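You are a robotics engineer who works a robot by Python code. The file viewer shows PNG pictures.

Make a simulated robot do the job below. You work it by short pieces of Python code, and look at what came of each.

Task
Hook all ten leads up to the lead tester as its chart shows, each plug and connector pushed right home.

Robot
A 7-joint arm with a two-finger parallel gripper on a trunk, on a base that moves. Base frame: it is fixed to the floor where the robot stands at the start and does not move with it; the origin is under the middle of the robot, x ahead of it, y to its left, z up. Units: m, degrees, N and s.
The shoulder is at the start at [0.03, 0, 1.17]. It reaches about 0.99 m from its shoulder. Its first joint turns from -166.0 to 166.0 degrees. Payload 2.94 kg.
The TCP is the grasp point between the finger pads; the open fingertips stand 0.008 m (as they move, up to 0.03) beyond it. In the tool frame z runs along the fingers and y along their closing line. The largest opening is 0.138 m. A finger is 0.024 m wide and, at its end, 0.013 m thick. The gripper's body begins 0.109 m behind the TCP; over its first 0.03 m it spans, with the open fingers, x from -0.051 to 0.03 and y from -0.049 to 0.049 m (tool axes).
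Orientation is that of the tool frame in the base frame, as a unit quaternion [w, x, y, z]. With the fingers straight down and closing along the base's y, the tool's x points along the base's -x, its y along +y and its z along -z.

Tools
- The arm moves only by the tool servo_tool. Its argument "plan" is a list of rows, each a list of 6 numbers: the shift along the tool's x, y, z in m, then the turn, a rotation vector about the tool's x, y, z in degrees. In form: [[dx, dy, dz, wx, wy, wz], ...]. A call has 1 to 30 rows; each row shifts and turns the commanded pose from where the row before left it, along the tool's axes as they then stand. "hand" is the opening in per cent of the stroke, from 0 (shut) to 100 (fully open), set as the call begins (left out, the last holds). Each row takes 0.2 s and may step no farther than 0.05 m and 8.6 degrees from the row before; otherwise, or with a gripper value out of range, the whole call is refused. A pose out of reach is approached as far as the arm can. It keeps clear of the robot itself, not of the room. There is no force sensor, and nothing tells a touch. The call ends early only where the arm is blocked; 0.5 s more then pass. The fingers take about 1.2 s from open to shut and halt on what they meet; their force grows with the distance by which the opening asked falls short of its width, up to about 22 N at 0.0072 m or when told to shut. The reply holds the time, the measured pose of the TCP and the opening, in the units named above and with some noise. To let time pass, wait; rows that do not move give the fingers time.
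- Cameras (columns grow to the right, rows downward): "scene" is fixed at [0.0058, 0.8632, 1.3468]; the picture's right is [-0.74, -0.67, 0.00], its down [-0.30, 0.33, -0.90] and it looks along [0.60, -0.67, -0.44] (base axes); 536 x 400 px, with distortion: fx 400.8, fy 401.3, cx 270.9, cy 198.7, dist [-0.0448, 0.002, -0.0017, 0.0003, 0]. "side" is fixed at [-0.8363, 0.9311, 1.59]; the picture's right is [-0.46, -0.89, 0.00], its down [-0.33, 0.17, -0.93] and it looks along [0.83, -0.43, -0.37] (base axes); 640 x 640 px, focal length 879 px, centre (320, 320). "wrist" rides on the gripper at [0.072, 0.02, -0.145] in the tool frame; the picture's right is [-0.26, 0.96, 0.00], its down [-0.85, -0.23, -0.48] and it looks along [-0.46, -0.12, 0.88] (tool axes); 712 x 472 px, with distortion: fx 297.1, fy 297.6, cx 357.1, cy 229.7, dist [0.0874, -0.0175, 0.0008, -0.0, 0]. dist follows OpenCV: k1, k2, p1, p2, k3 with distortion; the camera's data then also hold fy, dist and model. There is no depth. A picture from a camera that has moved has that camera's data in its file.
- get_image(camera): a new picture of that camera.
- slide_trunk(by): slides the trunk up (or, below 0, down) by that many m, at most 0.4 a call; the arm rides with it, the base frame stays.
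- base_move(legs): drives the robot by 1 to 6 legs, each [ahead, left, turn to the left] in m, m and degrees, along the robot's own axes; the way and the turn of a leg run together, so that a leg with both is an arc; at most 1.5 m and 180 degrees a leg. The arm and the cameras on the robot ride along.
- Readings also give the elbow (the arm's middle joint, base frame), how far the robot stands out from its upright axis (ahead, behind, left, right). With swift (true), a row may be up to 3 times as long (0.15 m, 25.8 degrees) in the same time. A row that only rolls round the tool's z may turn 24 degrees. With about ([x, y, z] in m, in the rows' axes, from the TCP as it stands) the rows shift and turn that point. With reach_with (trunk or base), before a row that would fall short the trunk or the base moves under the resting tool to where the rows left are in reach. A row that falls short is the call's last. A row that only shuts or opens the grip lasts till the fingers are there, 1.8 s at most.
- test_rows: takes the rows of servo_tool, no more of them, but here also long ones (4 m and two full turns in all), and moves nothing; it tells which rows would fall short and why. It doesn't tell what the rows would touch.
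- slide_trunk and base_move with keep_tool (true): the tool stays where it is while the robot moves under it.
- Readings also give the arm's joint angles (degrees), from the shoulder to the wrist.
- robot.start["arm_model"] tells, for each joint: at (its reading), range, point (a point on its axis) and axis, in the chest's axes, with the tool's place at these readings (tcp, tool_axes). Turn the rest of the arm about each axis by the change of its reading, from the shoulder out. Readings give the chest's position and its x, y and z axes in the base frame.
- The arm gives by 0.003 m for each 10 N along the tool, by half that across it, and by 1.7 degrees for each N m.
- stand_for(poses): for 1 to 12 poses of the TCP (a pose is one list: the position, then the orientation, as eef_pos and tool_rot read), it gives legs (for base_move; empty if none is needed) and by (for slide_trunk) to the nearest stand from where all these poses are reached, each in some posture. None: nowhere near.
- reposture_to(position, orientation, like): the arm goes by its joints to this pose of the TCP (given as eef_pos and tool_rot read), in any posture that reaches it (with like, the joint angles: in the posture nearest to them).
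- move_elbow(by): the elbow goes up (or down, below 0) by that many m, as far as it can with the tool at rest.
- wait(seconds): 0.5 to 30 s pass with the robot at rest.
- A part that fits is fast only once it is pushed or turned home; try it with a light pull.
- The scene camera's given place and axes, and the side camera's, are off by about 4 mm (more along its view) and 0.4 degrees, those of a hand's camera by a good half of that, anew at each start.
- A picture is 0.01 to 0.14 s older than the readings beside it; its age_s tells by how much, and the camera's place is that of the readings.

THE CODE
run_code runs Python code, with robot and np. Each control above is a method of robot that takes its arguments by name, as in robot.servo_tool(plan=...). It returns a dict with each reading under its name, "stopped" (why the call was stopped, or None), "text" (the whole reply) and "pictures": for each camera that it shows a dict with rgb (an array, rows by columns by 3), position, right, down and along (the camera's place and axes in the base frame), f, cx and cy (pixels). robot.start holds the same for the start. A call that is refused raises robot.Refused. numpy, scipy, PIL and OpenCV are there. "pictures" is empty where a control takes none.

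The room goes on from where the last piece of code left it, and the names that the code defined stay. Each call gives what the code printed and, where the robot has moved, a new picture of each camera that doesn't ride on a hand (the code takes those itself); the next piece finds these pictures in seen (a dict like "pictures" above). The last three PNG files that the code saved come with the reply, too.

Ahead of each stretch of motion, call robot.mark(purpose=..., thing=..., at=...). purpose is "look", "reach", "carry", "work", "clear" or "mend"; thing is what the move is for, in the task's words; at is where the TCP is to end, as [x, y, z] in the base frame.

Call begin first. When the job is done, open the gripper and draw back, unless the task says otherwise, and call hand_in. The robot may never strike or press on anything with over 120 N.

Request:
begin()

```text
The code runs in /workdir/runs/start0.
t: 0.0
eef_pos: [0.3299, -0.126, 1.161]
tool_rot: [0.0, 0.0, 1.0, 0.0]
opening: 0.1383
joint angles: [1.7, -7.7, -19.1, 119.0, -2.7, 68.3, -19.6]
elbow: [0.0133, -0.0103, 1.5313]
trunk travel left (down, up): [-0.39, 0.063]
robot x, y, heading: [0.0016, 0.0001, 0.2]
stands out: [0.382, 0.283, 0.283, 0.283]
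chest position: [-0.001, 0.001, 1.17]
chest axes: [[1.0, 0.0, 0.0], [0.0, 1.0, 0.0], [0.0, 0.0, 1.0]]
at 0 s; pictures: scene, side
```

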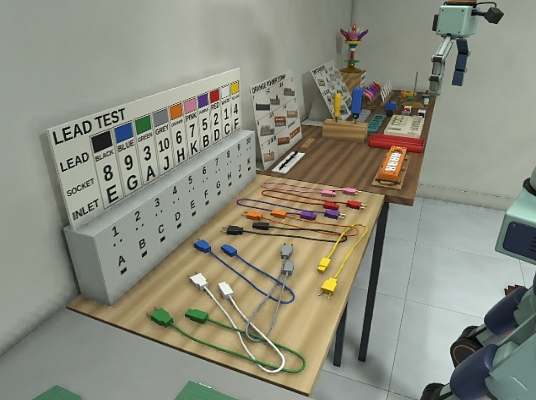

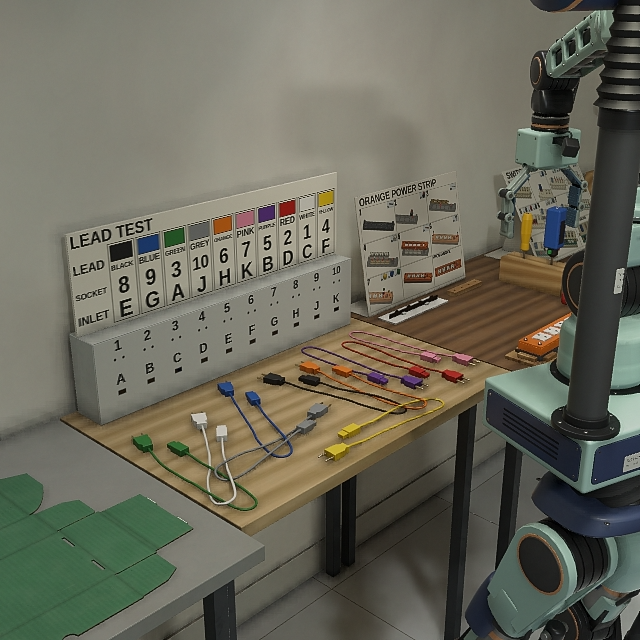

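```python
import numpy as np, cv2, json
from PIL import Image
print({k:v for k,v in robot.start.items() if k not in('pictures','text')})
for k,v in robot.start['pictures'].items():
    print(k,{a:b for a,b in v.items() if a!='rgb'})
w=robot.get_image(camera='wrist')
print(w.keys())
p=w['pictures']['wrist']
print({a:b for a,b in p.items() if a!='rgb'})
Image.fromarray(p['rgb']).save('w.png')
s=robot.start['pictures']['side']['rgb']
Image.fromarray(s[160:540,40:520]).resize((1440,1140),Image.LANCZOS).save('s.png')
s=robot.start['pictures']['scene']['rgb']
Image.fromarray(s[60:400,30:410]).resize((1520,1360),Image.LANCZOS).save('sc.png')
```

```text
{'stopped': None, 't': 0.0, 'eef_pos': [0.3299, -0.126, 1.161], 'tool_rot': [0.0, 0.0, 1.0, 0.0], 'opening': 0.1383, 'joint angles': [1.7, -7.7, -19.1, 119.0, -2.7, 68.3, -19.6], 'elbow': [0.0133, -0.0103, 1.5313], 'trunk travel left (down, up)': [-0.39, 0.063], 'robot x, y, heading': [0.0016, 0.0001, 0.2], 'stands out': [0.382, 0.283, 0.283, 0.283], 'chest position': [-0.001, 0.001, 1.17], 'chest axes': [[1.0, 0.0, 0.0], [0.0, 1.0, 0.0], [0.0, 0.0, 1.0]], 'arm_model': {'at': [1.73, -7.75, -19.07, 119.04, -2.71, 68.31, -19.62], 'range': [[-164.0, 164.0], [-84.0, 118.0], [-147.0, 147.0], [2.0, 147.0], [-164.0, 164.0], [-115.0, 115.0], [-172.0, 172.0]], 'point': [[0.03, 0.0, -0.14], [0.03, 0.0, 0.0], [0.0155, 0.0004, 0.107], [0.0132, -0.0107, 0.3611], [0.1225, -0.0514, 0.3514], [0.3308, -0.1257, 0.2634], [0.3308, -0.1257, 0.1934]], 'axis': [[0.0, 0.0, -1.0], [0.0301, 0.9995, 0.0], [-0.1348, 0.0041, 0.9909], [0.352, 0.935, 0.0441], [0.8752, -0.3121, -0.3696], [0.3359, 0.9419, 0.0001], [0.0001, 0.0001, -1.0]], 'slides': [False, False, False, False, False, False, False], 'tcp': [0.3308, -0.1257, -0.0086], 'tool_axes': [[-1.0, 0.0001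, -0.0001], [0.0001, 1.0, 0.0001], [0.0001, 0.0001, -1.0]]}}
scene {'position': array([0.0058, 0.8632, 1.3468]), 'right': array([-0.7438, -0.6684,  0.    ]), 'down': array([-0.2972,  0.3307, -0.8957]), 'along': array([ 0.5987, -0.6662, -0.4446]), 'f': 400.8, 'cx': 270.9, 'cy': 198.7, 'fy': 401.3, 'dist': array([-0.0448,  0.002 , -0.0017,  0.0003,  0.    ]), 'model': 'radial', 'age_s': 0.035}
wrist {'position': array([ 0.2587, -0.1069,  1.3062]), 'right': array([ 2.629e-01,  9.648e-01, -8.000e-04]), 'down': array([ 0.8484, -0.2308,  0.4764]), 'along': array([ 0.4594, -0.126 , -0.8793]), 'f': 297.1, 'cx': 357.1, 'cy': 229.7, 'fy': 297.6, 'dist': array([ 0.0874, -0.0175,  0.0008, -0.    ,  0.    ]), 'model': 'radial', 'age_s': 0.053}
side {'position': array([-0.8363,  0.9311,  1.59  ]), 'right': array([-0.4599, -0.888 ,  0.    ]), 'down': array([-0.325 ,  0.1683, -0.9306]), 'along': array([ 0.8264, -0.428 , -0.366 ]), 'f': 879.2, 'cx': 320.0, 'cy': 320.0, 'age_s': 0.045}
dict_keys(['stopped', 'text', 'taken', 'pictures'])
{'position': array([ 0.2587, -0.1069,  1.3062]), 'right': array([ 2.629e-01,  9.648e-01, -8.000e-04]), 'down': array([ 0.8484, -0.2308,  0.4764]), 'along': array([ 0.4594, -0.126 , -0.8793]), 'f': 297.1, 'cx': 357.1, 'cy': 229.7, 'fy': 297.6, 'dist': array([ 0.0874, -0.0175,  0.0008, -0.    ,  0.    ]), 'model': 'radial', 'age_s': 0.053}
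at 0 s; pictures: w.png, s.png, sc.png
```

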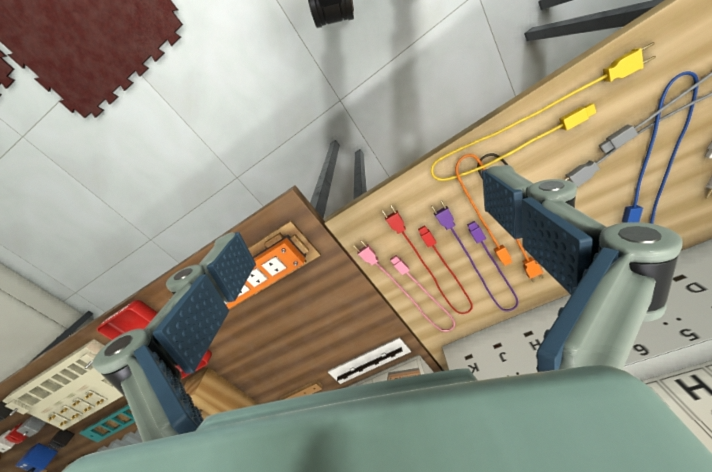

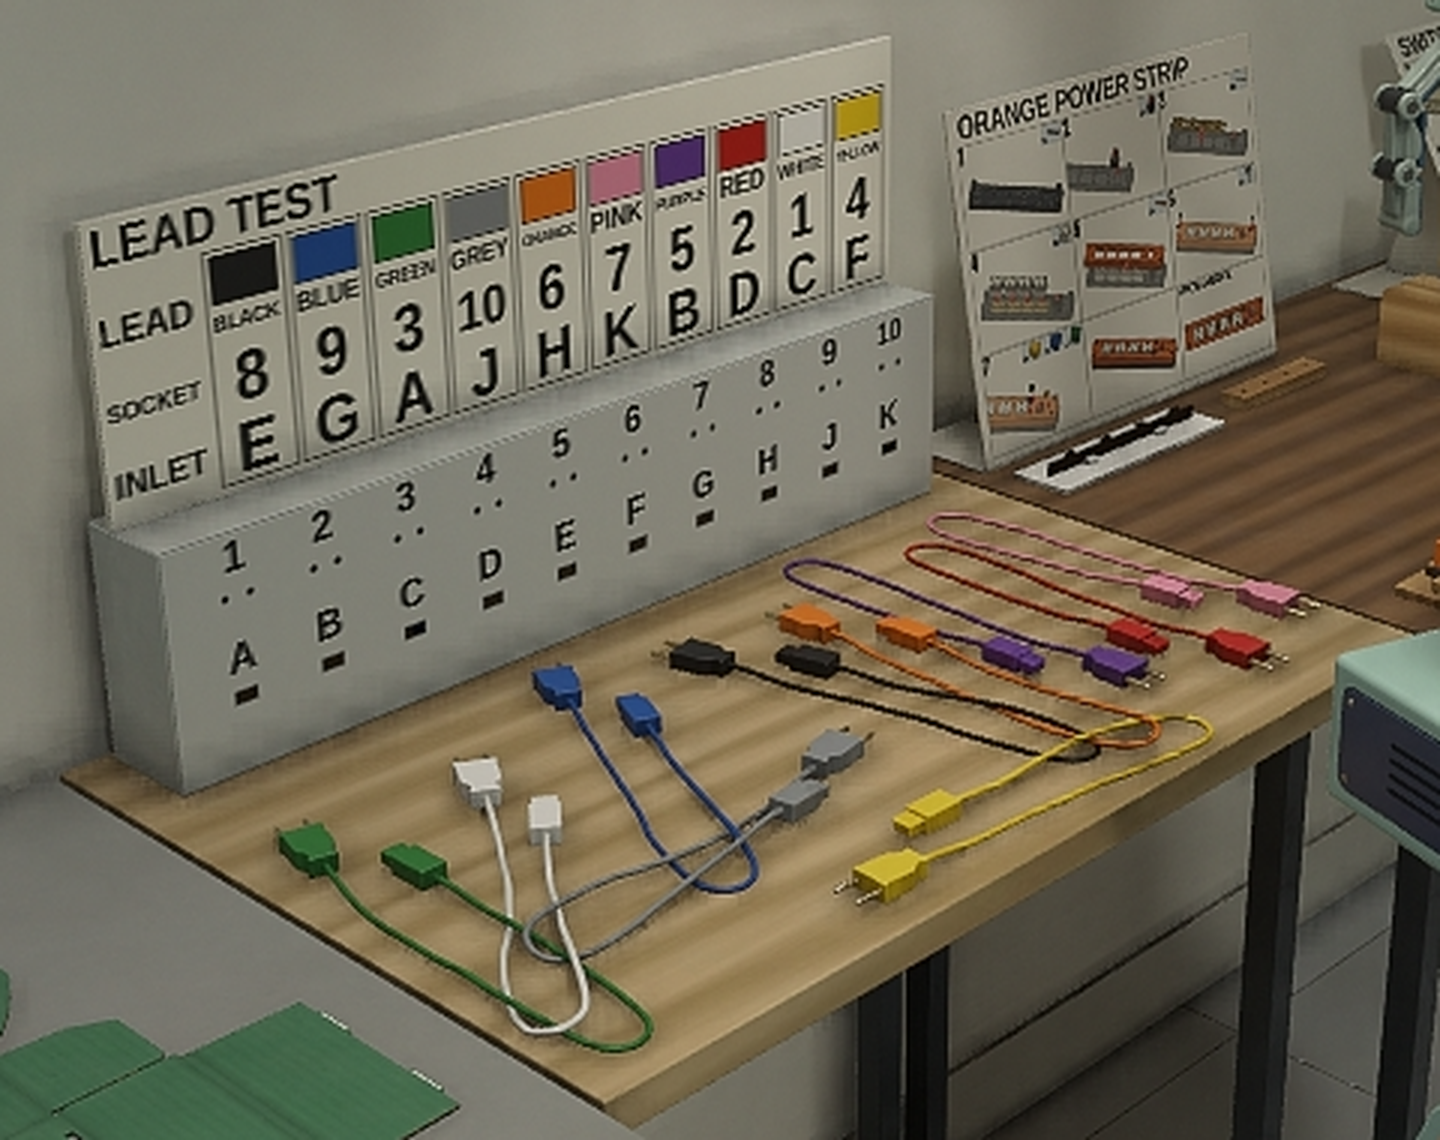

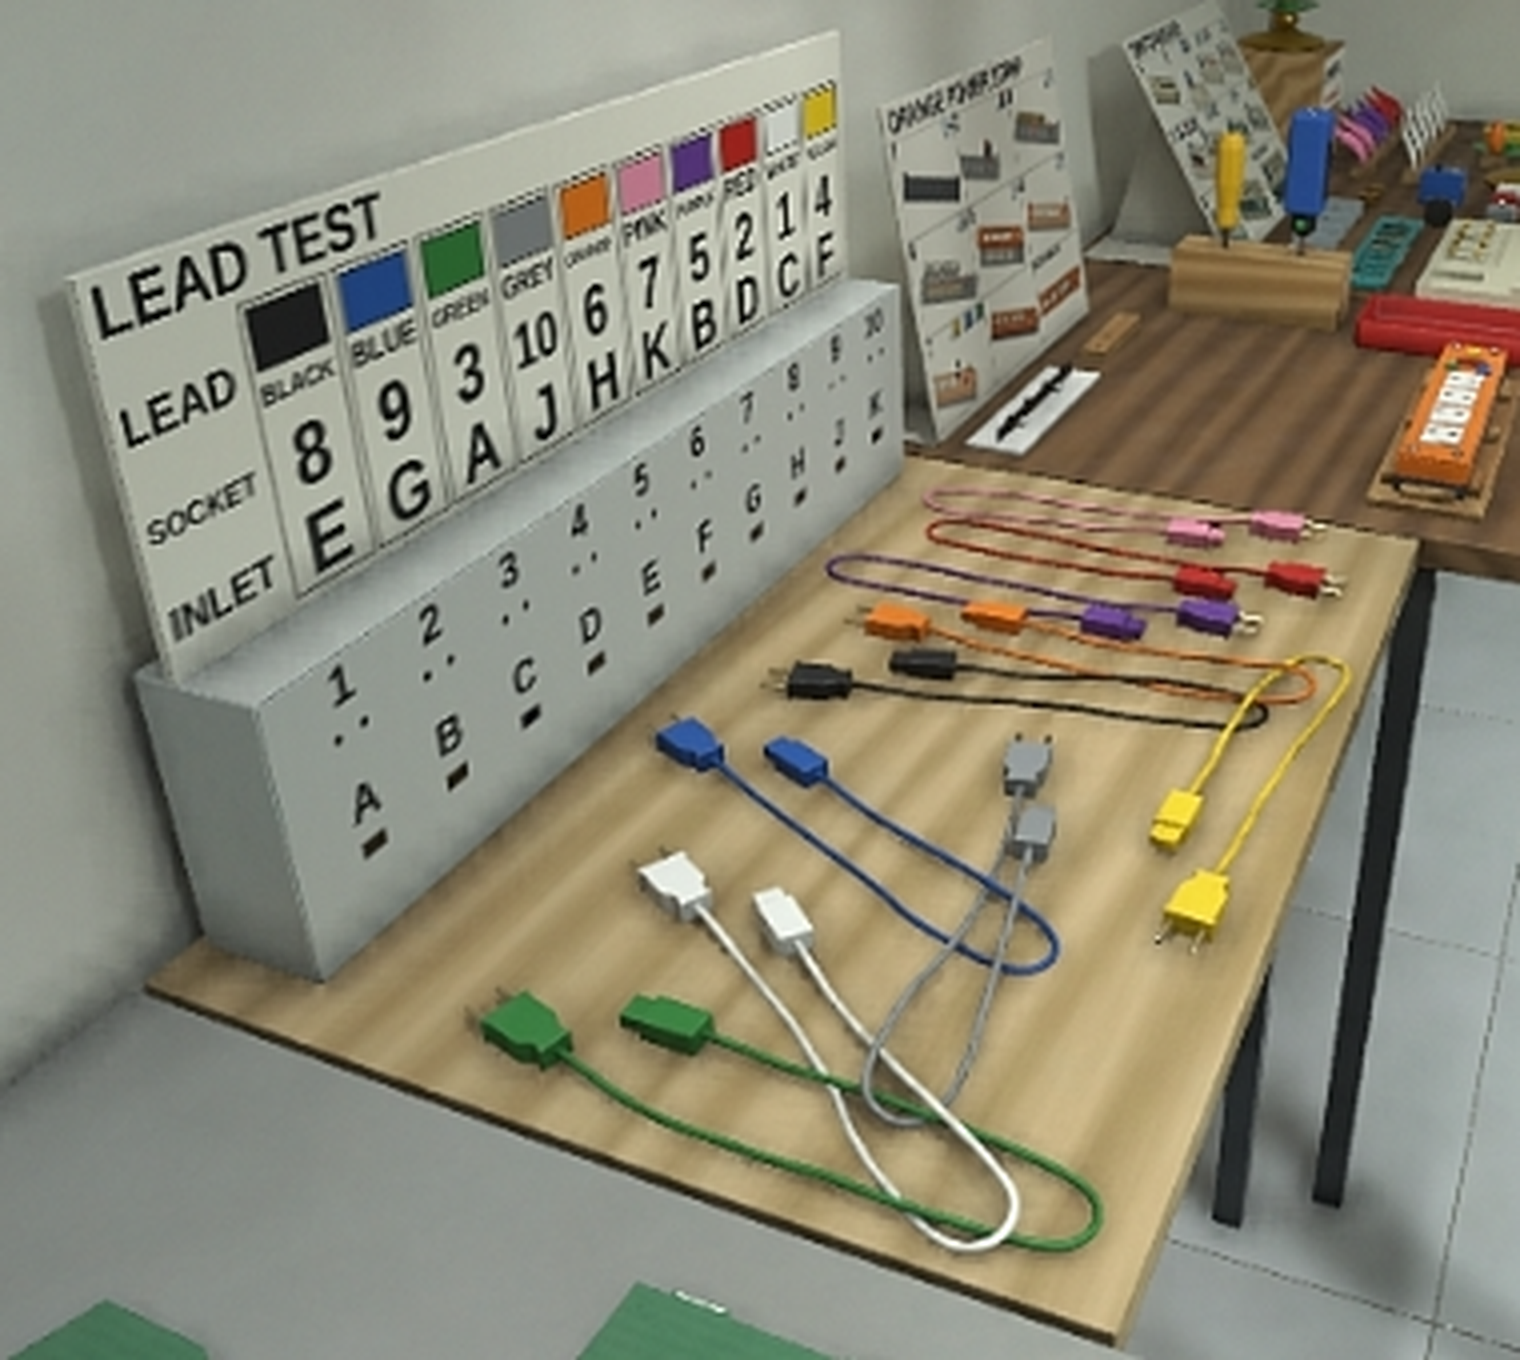

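```python
from scipy.spatial.transform import Rotation as Rot
from scipy.optimize import least_squares
def camR(p): return np.array([p['right'],p['down'],p['along']],float)
def orth(R):
    u,s,vt=np.linalg.svd(R); return u@vt
def Kd(p):
    K=np.array([[p['f'],0,p['cx']],[0,p.get('fy',p['f']),p['cy']],[0,0,1.]])
    return K,np.array(p.get('dist',np.zeros(5)),float)
def proj(p,X):
    X=np.atleast_2d(np.array(X,float)); K,d=Kd(p)
    c=(X-np.array(p['position']))@orth(camR(p)).T
    x=c[:,0]/c[:,2]; y=c[:,1]/c[:,2]; r2=x*x+y*y
    k=1+d[0]*r2+d[1]*r2*r2+d[4]*r2**3
    xd=x*k+2*d[2]*x*y+d[3]*(r2+2*x*x); yd=y*k+d[2]*(r2+2*y*y)+2*d[3]*x*y
    return np.c_[K[0,0]*xd+K[0,2],K[1,1]*yd+K[1,2]]
def ray(p,uv):
    K,d=Kd(p); uv=np.atleast_2d(np.array(uv,float))
    n=cv2.undistortPointsIter(uv.reshape(-1,1,2),K,d,None,None,(3,50,1e-9)).reshape(-1,2)
    v=np.c_[n,np.ones(len(n))]@orth(camR(p))
    return v/np.linalg.norm(v,axis=1)[:,None]
def tri(obs):
    A=np.zeros((3,3));b=np.zeros(3)
    for p,uv in obs:
        v=ray(p,uv)[0];M=np.eye(3)-np.outer(v,v);A+=M;b+=M@np.array(p['position'])
    X=np.linalg.solve(A,b)
    return X,[np.round(proj(p,X)[0]-uv,1) for p,uv in obs]
def onz(p,uv,z):
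    v=ray(p,uv);o=np.array(p['position']);return o+v*((z-o[2])/v[:,2])[:,None]
def grab(cam,n=1):
    ps=[robot.get_image(camera=cam)['pictures'][cam] for i in range(n)]
    p=dict(ps[-1]); p['rgb']=np.mean([q['rgb'].astype(float) for q in ps],0).round().astype(np.uint8); return p
def crop(p,box,s,name,pts=None,grid=0):
    x0,y0,x1,y1=box
    im=p['rgb'] if isinstance(p,dict) else p
    a=cv2.resize(np.ascontiguousarray(im[y0:y1,x0:x1]),None,fx=s,fy=s,interpolation=cv2.INTER_CUBIC)
    if pts is not None:
        for q in pts:
            cv2.drawMarker(a,(int(round((q[0]-x0+.5)*s-.5)),int(round((q[1]-y0+.5)*s-.5))),(255,0,255),cv2.MARKER_CROSS,9,1)
    if grid:
        for x in range((x0//grid+1)*grid,x1,grid):
            X=int((x-x0+.5)*s);cv2.line(a,(X,0),(X,8),(255,0,0),1);cv2.putText(a,str(x),(X-12,20),0,.4,(255,0,0),1)
        for y in range((y0//grid+1)*grid,y1,grid):
            Y=int((y-y0+.5)*s);cv2.line(a,(0,Y),(8,Y),(255,0,0),1);cv2.putText(a,str(y),(10,Y+4),0,.4,(255,0,0),1)
    if name: Image.fromarray(a).save(name)
    return a
SC0=grab('scene',8);SD0=grab('side',8);W0=grab('wrist',4)
crop(SC0,(90,120,270,310),7,'a.png',grid=10)
crop(SD0,(90,250,360,430),6,'b.png',grid=10)
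crop(W0,(330,30,712,400),4,'c.png',grid=20)
```

```text
at 0 s; pictures: a.png, b.png, c.png
```

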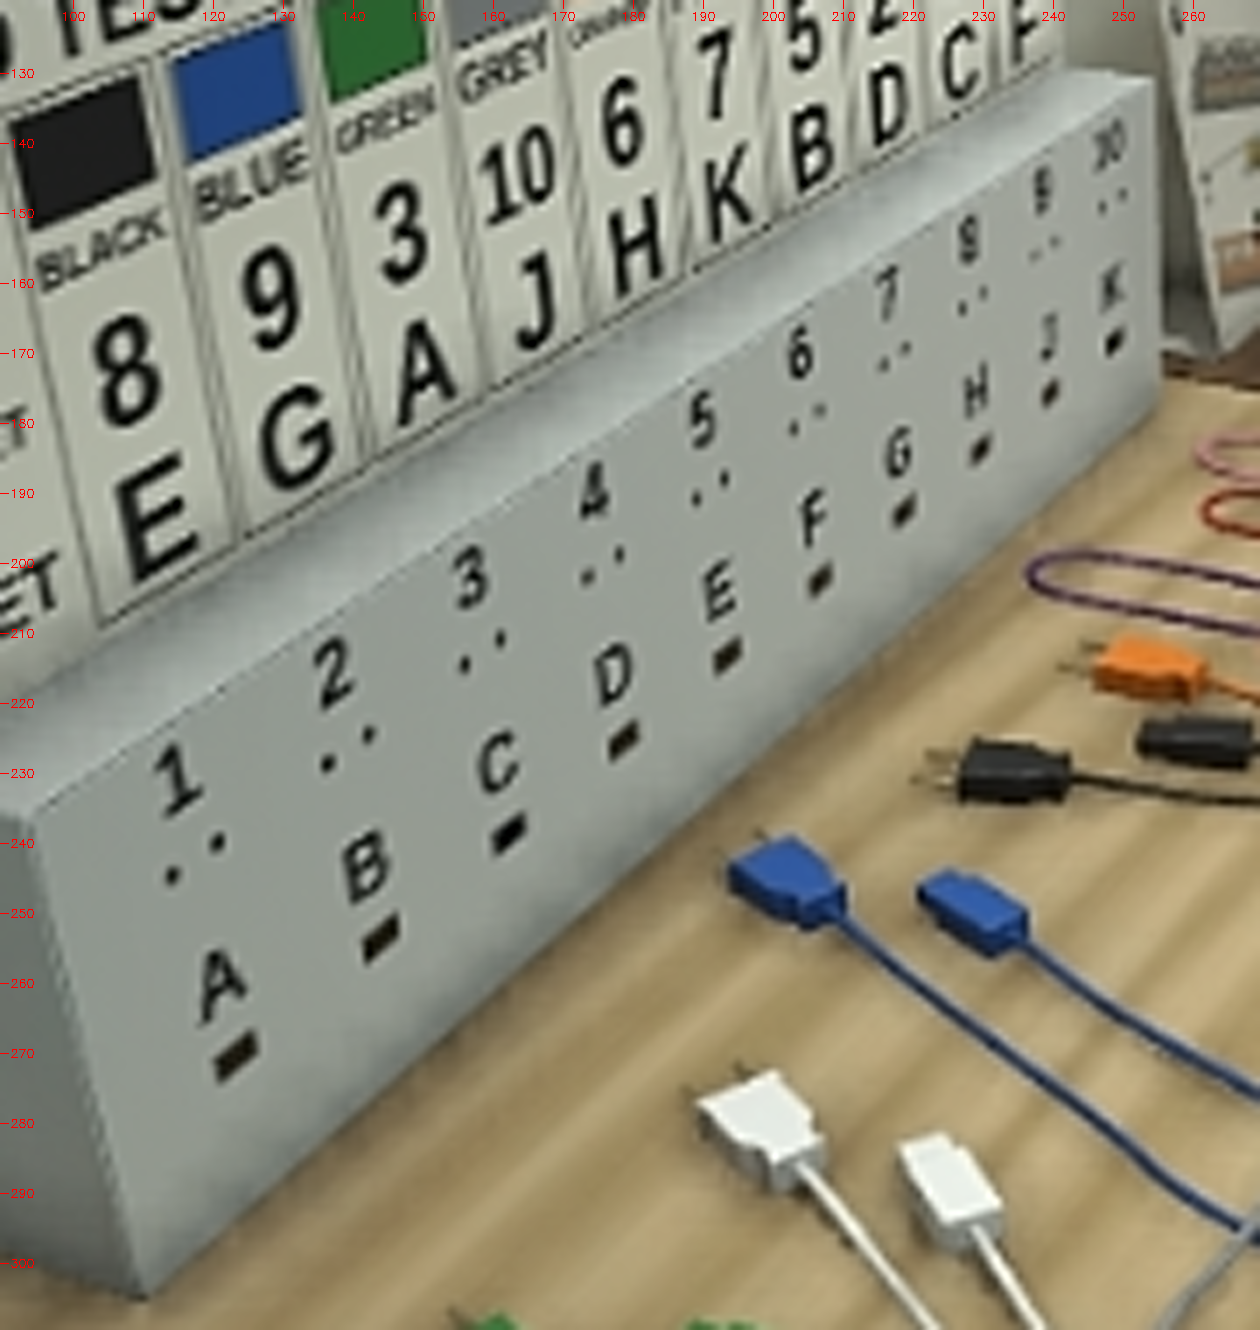

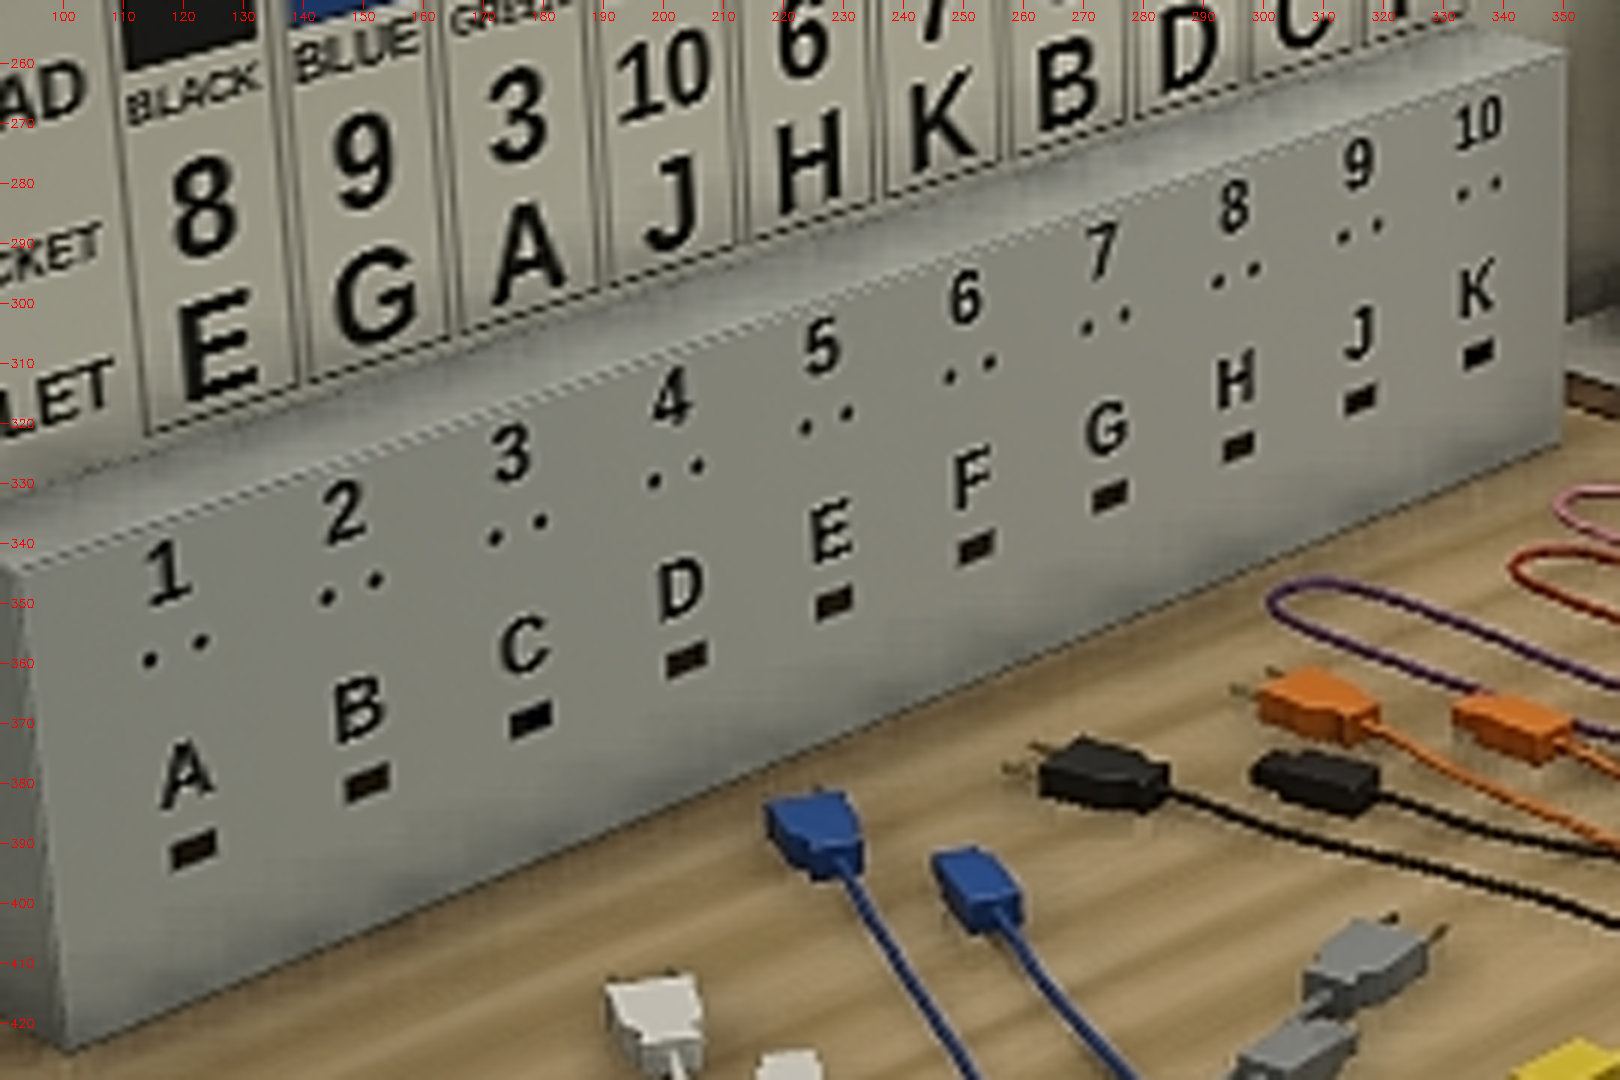

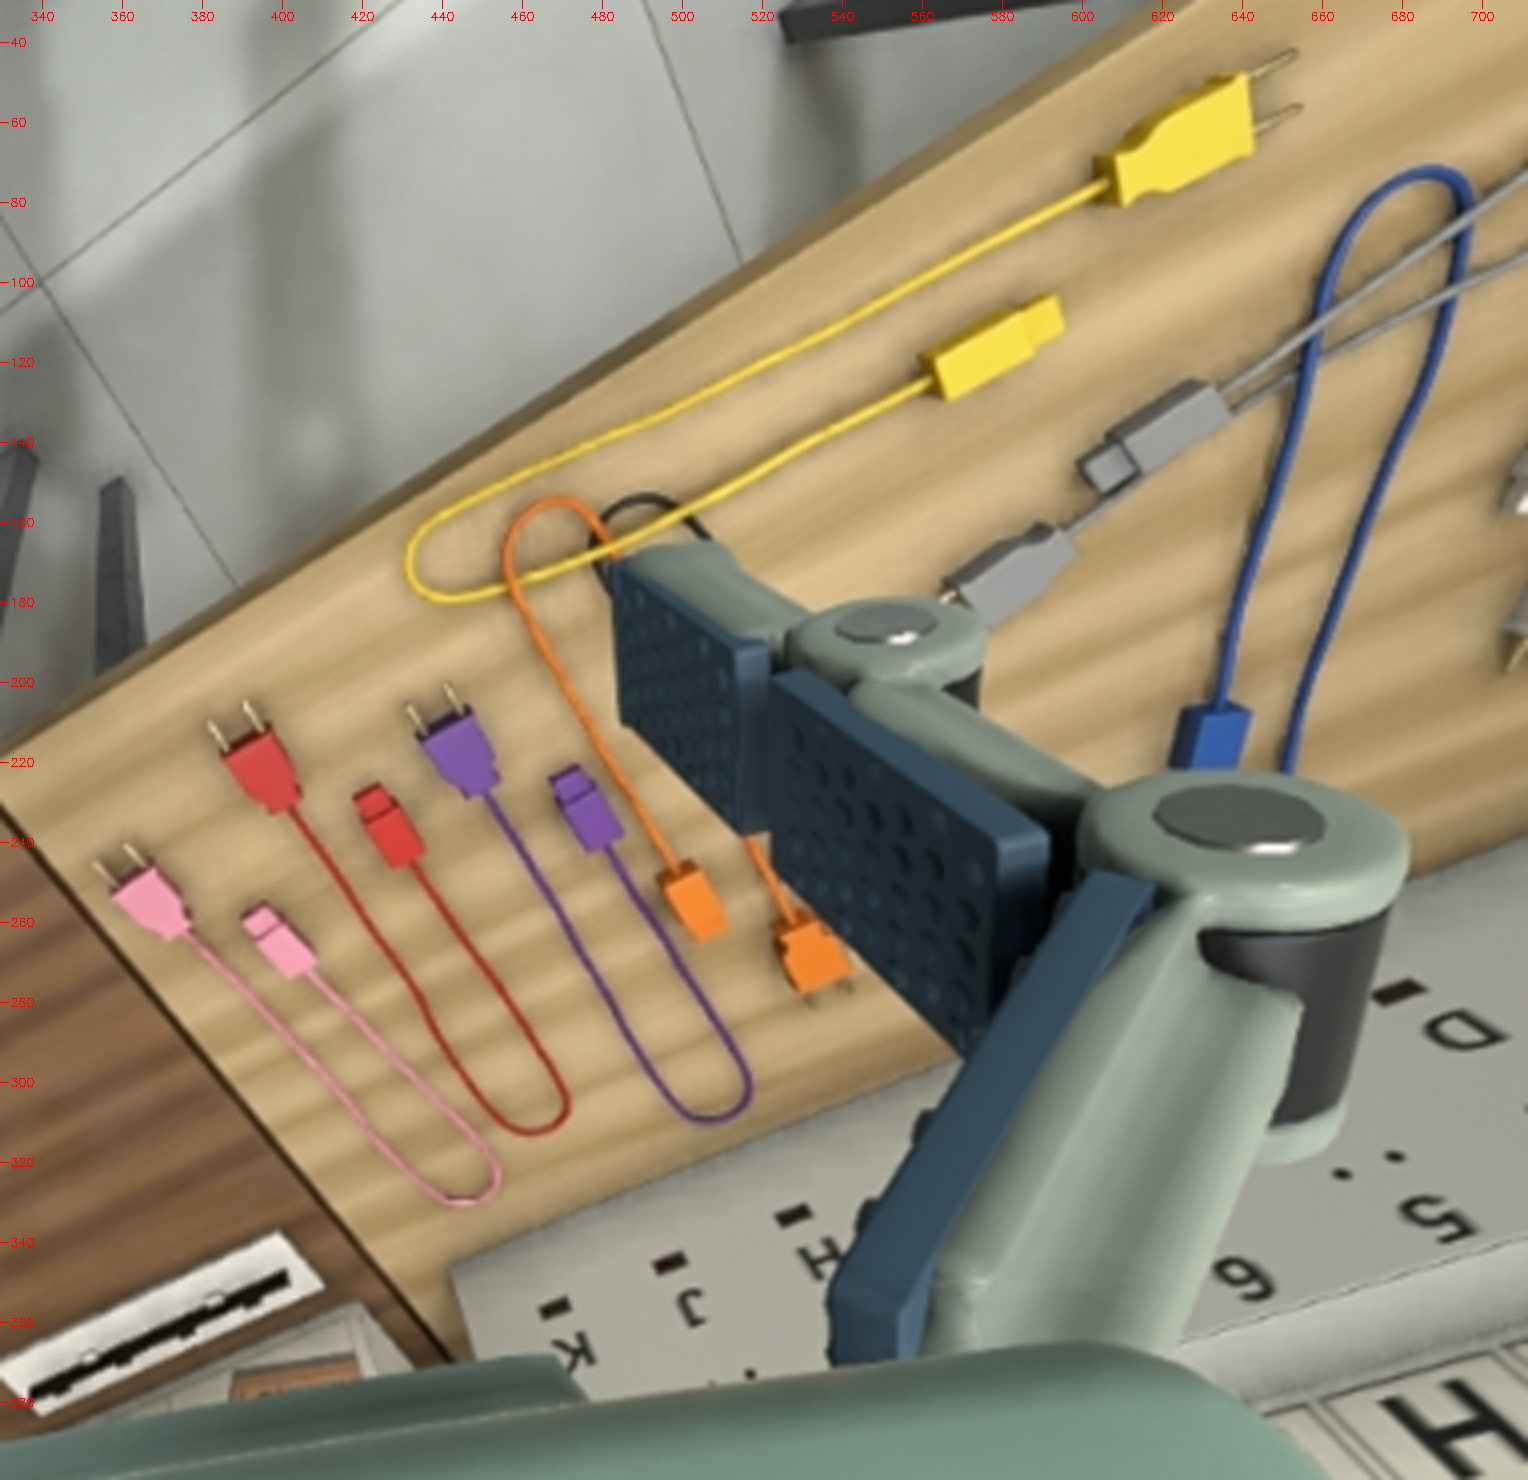

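```python
def blob(p,uv,r=3,it=3):
    g=p['rgb'].astype(float).mean(2); u,v=uv
    for i in range(it):
        x0,y0=int(round(u))-r-1,int(round(v))-r-1
        w=g[y0:y0+2*r+3,x0:x0+2*r+3]
        yy,xx=np.mgrid[y0:y0+2*r+3,x0:x0+2*r+3]
        d=np.hypot(xx-u,yy-v)
        bg=np.median(w[d>r-.5]); a=np.clip(bg-w-0.06*bg,0,None)*(d<=r)
        if a.sum()==0: return np.array([u,v])
        u,v=(a*xx).sum()/a.sum(),(a*yy).sum()/a.sum()
    return np.array([u,v])
f1=lambda q:np.array([q[0]/7+90-.43,q[1]/7+120-.43]); f2=lambda q:np.array([q[0]/6+90-.42,q[1]/6+250-.42]); f3=lambda q:np.array([q[0]/4+330-.4,q[1]/4+30-.4])
sc_in=[(236,1058),(381,939),(508,834),(623,741),(727,657),(820,581),(904,513),(980,451),(1050,393),(1114,343)]
sd_in=[(193,850),(366,783),(531,719),(686,660),(834,603),(976,548),(1110,496),(1238,447),(1360,399),(1478,354)]
sc_h=[(173,876),(218,843),(328,765),(368,736),(464,664),(500,639),(587,575),(619,554),(696,497),(725,480),(793,428),(819,410),(882,363),(905,349),(963,305),(983,293),(1035,256),(1054,243),(1102,208),(1122,196)]
sd_h=[(149,659),(201,641),(327,597),(375,580),(495,537),(540,521),(654,480),(697,465),(805,428),(846,413),(949,376),(989,362),(1087,327),(1124,315),(1218,281),(1253,269),(1344,236),(1377,225),(1464,194),(1495,183)]
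SCin=[blob(SC0,f1(q),5) for q in sc_in];SDin=[blob(SD0,f2(q),6) for q in sd_in]
SCh=[blob(SC0,f1(q),2) for q in sc_h];SDh=[blob(SD0,f2(q),3) for q in sd_h]
np.set_printoptions(precision=4,suppress=True,linewidth=160)
for a,b in zip(SCin,SDin): print(tri([(SC0,a),(SD0,b)]))
for a,b in zip(SCh,SDh): print(tri([(SC0,a),(SD0,b)]))
print('corners')
print(tri([(SC0,f1((145,1298))),(SD0,f2((68,1052)))]))
print(tri([(SC0,f1((1160,408))),(SD0,f2((1560,445))),(W0,f3((452,1268)))]))
print(tri([(SC0,f1((32,818))),(SD0,f2((18,572)))]))
print(tri([(SC0,f1((1153,82))),(SD0,f2((1565,50)))]))
for i,q in [(9,(555,1308)),(8,(670,1262)),(7,(793,1216)),(3,(1398,994))]:
    print(tri([(SC0,SCin[i]),(SD0,SDin[i]),(W0,blob(W0,f3(q),7))]))
g1=lambda q:np.array([q[0]/4+30-.4,q[1]/4+60-.4]); g2=lambda q:np.array([q[0]/3+40-.33,q[1]/3+160-.33])
print('table',tri([(SC0,g1((145,988))),(SD0,g2((60,776)))]),tri([(SC0,g1((1117,1337))),(SD0,g2((607,1103)))]),tri([(SC0,g1((1419,541))),(W0,(326,222))]))
print('chart top',tri([(SC0,g1((75,274))),(SD0,g2((78,224)))]),tri([(SC0,g1((838,32))),(SD0,g2((890,38)))]))
print('chart bottom',tri([(SC0,g1((172,682))),(SD0,g2((110,528)))]))
```

```text
(array([0.6738, 0.5726, 0.8531]), [array([-0.2,  0.4]), array([ 0.3, -0.3])])
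(array([0.6966, 0.5093, 0.8528]), [array([-0.1,  0.2]), array([ 0.1, -0.2])])
(array([0.7197, 0.4459, 0.8523]), [array([-0. ,  0.1]), array([ 0. , -0.1])])
(array([0.7425, 0.3825, 0.852 ]), [array([ 0., -0.]), array([-0.,  0.])])
(array([0.7642, 0.3195, 0.8524]), [array([-0.,  0.]), array([ 0., -0.])])
(array([0.7885, 0.2549, 0.8515]), [array([ 0. , -0.1]), array([-0. ,  0.1])])
(array([0.8111, 0.1915, 0.8515]), [array([ 0. , -0.1]), array([-0. ,  0.1])])
(array([0.8342, 0.1275, 0.8509]), [array([ 0. , -0.2]), array([-0. ,  0.2])])
(array([0.8565, 0.0642, 0.8515]), [array([ 0., -0.]), array([-0. ,  0.1])])
(array([ 0.8804, -0.0005,  0.8504]), [array([ 0. , -0.2]), array([-0. ,  0.3])])
(array([0.6676, 0.5824, 0.9232]), [array([-0.1,  0.3]), array([ 0.2, -0.3])])
(array([0.675 , 0.5645, 0.9226]), [array([-0.1,  0.2]), array([ 0.2, -0.2])])
(array([0.6911, 0.519 , 0.9226]), [array([-0. ,  0.1]), array([ 0.1, -0.1])])
(array([0.6969, 0.5016, 0.9228]), [array([-0. ,  0.1]), array([ 0.1, -0.1])])
(array([0.7153, 0.4554, 0.9216]), [array([ 0., -0.]), array([-0.,  0.])])
(array([0.7213, 0.4379, 0.9217]), [array([ 0., -0.]), array([-0.,  0.])])
(array([0.7371, 0.3924, 0.9218]), [array([ 0. , -0.1]), array([-0. ,  0.1])])
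(array([0.7436, 0.3746, 0.9215]), [array([ 0. , -0.1]), array([-0. ,  0.1])])
(array([0.761 , 0.3284, 0.921 ]), [array([ 0. , -0.1]), array([-0. ,  0.1])])
(array([0.7677, 0.3107, 0.9208]), [array([ 0. , -0.2]), array([-0. ,  0.2])])
(array([0.7846, 0.2645, 0.9205]), [array([ 0. , -0.2]), array([-0. ,  0.2])])
(array([0.7913, 0.2464, 0.9202]), [array([ 0. , -0.2]), array([-0.1,  0.3])])
(array([0.805 , 0.2019, 0.9214]), [array([ 0. , -0.1]), array([-0. ,  0.2])])
(array([0.8147, 0.1825, 0.9199]), [array([ 0. , -0.2]), array([-0. ,  0.3])])
(array([0.8306, 0.1368, 0.9199]), [array([-0. , -0.2]), array([-0. ,  0.3])])
(array([0.8372, 0.1189, 0.9198]), [array([-0. , -0.2]), array([-0. ,  0.3])])
(array([0.8544, 0.0723, 0.9195]), [array([-0. , -0.3]), array([-0. ,  0.4])])
(array([0.8601, 0.0549, 0.9197]), [array([-0. , -0.3]), array([-0. ,  0.3])])
(array([0.8759, 0.0092, 0.92  ]), [array([-0. , -0.3]), array([-0. ,  0.4])])
(array([ 0.8779, -0.0064,  0.9217]), [array([-0. , -0.2]), array([-0. ,  0.3])])
corners
(array([0.6605, 0.6201, 0.7994]), [array([-0.5,  0.7]), array([ 0.7, -0.5])])
(array([ 0.9106, -0.0608,  0.7862]), [array([-0.2,  0.2]), array([1.9, 1.7]), array([1.8, 2.3])])
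(array([0.6487, 0.6235, 0.9682]), [array([-0.2,  0.5]), array([ 0.3, -0.4])])
(array([ 0.8987, -0.0485,  0.9627]), [array([-0.1, -0.7]), array([-0. ,  0.9])])
(array([ 0.8937, -0.0136,  0.8395]), [array([0. , 0.7]), array([2.1, 1.9]), array([2.6, 3.7])])
(array([0.8715, 0.0506, 0.8396]), [array([-0.1,  0.9]), array([2.2, 1.8]), array([2.9, 3.7])])
(array([0.8492, 0.1147, 0.839 ]), [array([-0.1,  0.7]), array([2.1, 1.9]), array([3. , 3.5])])
(array([0.7608, 0.3716, 0.8379]), [array([-0.3,  0.8]), array([2.1, 2. ]), array([4.1, 3.1])])
table (array([0.7229, 0.6837, 0.7991]), [array([-0.5,  0.5]), array([ 0.6, -0.4])]) (array([0.2451, 0.5072, 0.7895]), [array([-0.2,  0.4]), array([ 0.3, -0.3])]) (array([ 0.5007, -0.2346,  0.7886]), [array([1. , 0.6]), array([0.9, 1.7])])
chart top (array([0.6803, 0.6441, 1.168 ]), [array([-0.2, -0.4]), array([0.1, 0.4])]) (array([ 0.9481, -0.0362,  1.1598]), [array([-0.1, -0.4]), array([0.1, 0.6])])
chart bottom (array([0.6898, 0.643 , 0.9742]), [array([-0. ,  0.1]), array([ 0. , -0.1])])
at 0 s; pictures: none, as the robot has not moved
```

```python
def adj(p,e):
    q=dict(p);R=orth(camR(p))
    q['position']=np.array(p['position'])+R.T@e[:3]
    R2=Rot.from_rotvec(e[3:]).as_matrix()@R
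    q['right'],q['down'],q['along']=R2
    return q
def tpts(t):
    a0,b0,psi,zi,zs,pit,sp=t[:7]
    n=np.array([np.cos(psi),np.sin(psi),0]);l=np.array([-n[1],n[0],0]);c=np.array([a0,b0,0])
    I=np.array([c+l*(4.5-k)*pit+[0,0,zi] for k in range(10)])
    H=np.array([c+l*((4.5-k)*pit+s*sp/2)+[0,0,zs] for k in range(10) for s in(1,-1)])
    return np.r_[I,H]
OBS=[('scene',SC0,np.arange(30),np.array(SCin+SCh)),('side',SD0,np.arange(30),np.array(SDin+SDh))]
ids=[9,8,7,3,18,19]; uv=[blob(W0,f3(q),r) for q,r in [((555,1308),7),((670,1262),7),((793,1216),7),((1398,994),8),((1395,1156),4),((1342,1173),4)]]
OBS.append(('wrist',W0,np.array(ids),np.array(uv)))
def res(x):
    t=x[:7];P=tpts(t);E={'scene':x[7:13],'side':x[13:19],'wrist':x[19:25]};r=[]
    for c,p,i,uv in OBS: r.append((proj(adj(p,E[c]),P[i])-uv).ravel()/.25)
    for c,s in(('scene',1),('side',1),('wrist',.6)):
        r.append(E[c]/(s*np.array([.004,.004,.008,.007,.007,.007])))
    return np.concatenate(r)
x0=np.r_[.78,.28,.345,.84,.91,.067,.019,np.zeros(18)]
s=least_squares(res,x0,loss='soft_l1');X=s.x;print(X[:7],np.degrees(X[2]));print(X[7:].reshape(3,6));print(np.std(s.fun))
print(np.sqrt(np.diag(np.linalg.inv(s.jac.T@s.jac)))[:7])
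SCa=adj(SC0,X[7:13]);SDa=adj(SD0,X[13:19]);Wa=adj(W0,X[19:25])
print(tri([(SCa,f1((145,1298))),(SDa,f2((68,1052)))]))
print(tri([(SCa,f1((1160,408))),(SDa,f2((1560,445))),(Wa,f3((452,1268)))]))
print('table',tri([(SCa,g1((145,988))),(SDa,g2((60,776)))]),tri([(SCa,g1((1117,1337))),(SDa,g2((607,1103)))]),tri([(SCa,g1((1419,541))),(Wa,(326,222))]))
def frame():
    global N,L,C0,ZI,ZS,PIT,PSI
    PSI=X[2];N=np.array([np.cos(PSI),np.sin(PSI),0]);L=np.array([-N[1],N[0],0]);C0=np.array([X[0],X[1],0]);ZI,ZS,PIT=X[3:6]
frame()
UP=np.array([0,0,1.])
def T2W(d,b,z): return C0-N*d+L*b+UP*z   # d: distance out from the face, b: to the left
def W2T(P): P=np.array(P)-C0; return np.stack([-P@N,P@L,P[...,2]],-1)
def ortho(p,z,name=None,d=(-.02,.48),b=(.45,-.42),s=1800,grid=.05):
    W=int(abs(b[0]-b[1])*s);H=int((d[1]-d[0])*s)
    bb,dd=np.meshgrid(b[0]-np.arange(W)/s,d[0]+np.arange(H)/s)
    P=C0-N*dd.reshape(-1,1)+L*bb.reshape(-1,1)+UP*z
    uv=proj(p,P).astype(np.float32)
    c=(P-p['position'])@camR(p).T
    uv[(c[:,2]<0.01)|(np.hypot(c[:,0],c[:,1])>1.7*c[:,2])]=-10
    uv=uv.reshape(H,W,2)
    a=cv2.remap(p['rgb'],uv[...,0],uv[...,1],cv2.INTER_CUBIC)
    if grid:
        for k in range(int(np.ceil(b[1]/grid)),int(np.floor(b[0]/grid))+1):
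            x=int(round((b[0]-k*grid)*s));cv2.line(a,(x,0),(x,10),(255,0,0),1);cv2.putText(a,'%d'%round(k*grid*1000),(x-14,22),0,.42,(255,0,0),1)
            for j in range(int(np.ceil(d[0]/grid)),int(np.floor(d[1]/grid))+1):
                y=int(round((j*grid-d[0])*s));cv2.drawMarker(a,(x,y),(0,255,255),cv2.MARKER_CROSS,5,1)
        for j in range(int(np.ceil(d[0]/grid)),int(np.floor(d[1]/grid))+1):
            y=int(round((j*grid-d[0])*s));cv2.putText(a,'%d'%round(j*grid*1000),(2,y+4),0,.42,(255,0,0),1)
    if name: Image.fromarray(a).save(name)
    return a
ZT=0.785
ortho(SCa,ZT+.007,'a.png');ortho(SDa,ZT+.007,'b.png');ortho(Wa,ZT+.007,'c.png')
```

```text
[0.7893 0.2746 0.3304 0.835  0.905  0.0678 0.019 ] 18.928592464365863
[[-0.0008  0.0003  0.0003  0.0056 -0.0035 -0.0003]
 [ 0.0013 -0.0004 -0.0005  0.005  -0.0032 -0.002 ]
 [ 0.0002 -0.0001  0.0001  0.0002 -0.0038 -0.0003]]
0.32085209245961854
[0.0051 0.0037 0.0035 0.0048 0.0045 0.0004 0.0002]
(array([0.6739, 0.6131, 0.7821]), [array([-0.1,  0.1]), array([ 0.1, -0.1])])
(array([ 0.9056, -0.0613,  0.7811]), [array([-0.2, -0.5]), array([-0.3, -0.1]), array([-0.5, -0.9])])
table (array([0.7388, 0.6775, 0.7811]), [array([ 0.1, -0.1]), array([-0.2,  0.1])]) (array([0.2455, 0.5028, 0.7791]), [array([ 0.1, -0.2]), array([-0.1,  0.1])]) (array([ 0.4995, -0.2343,  0.7831]), [array([-0.1, -0.1]), array([-0.1, -0.2])])
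at 0 s; pictures: a.png, b.png, c.png
```

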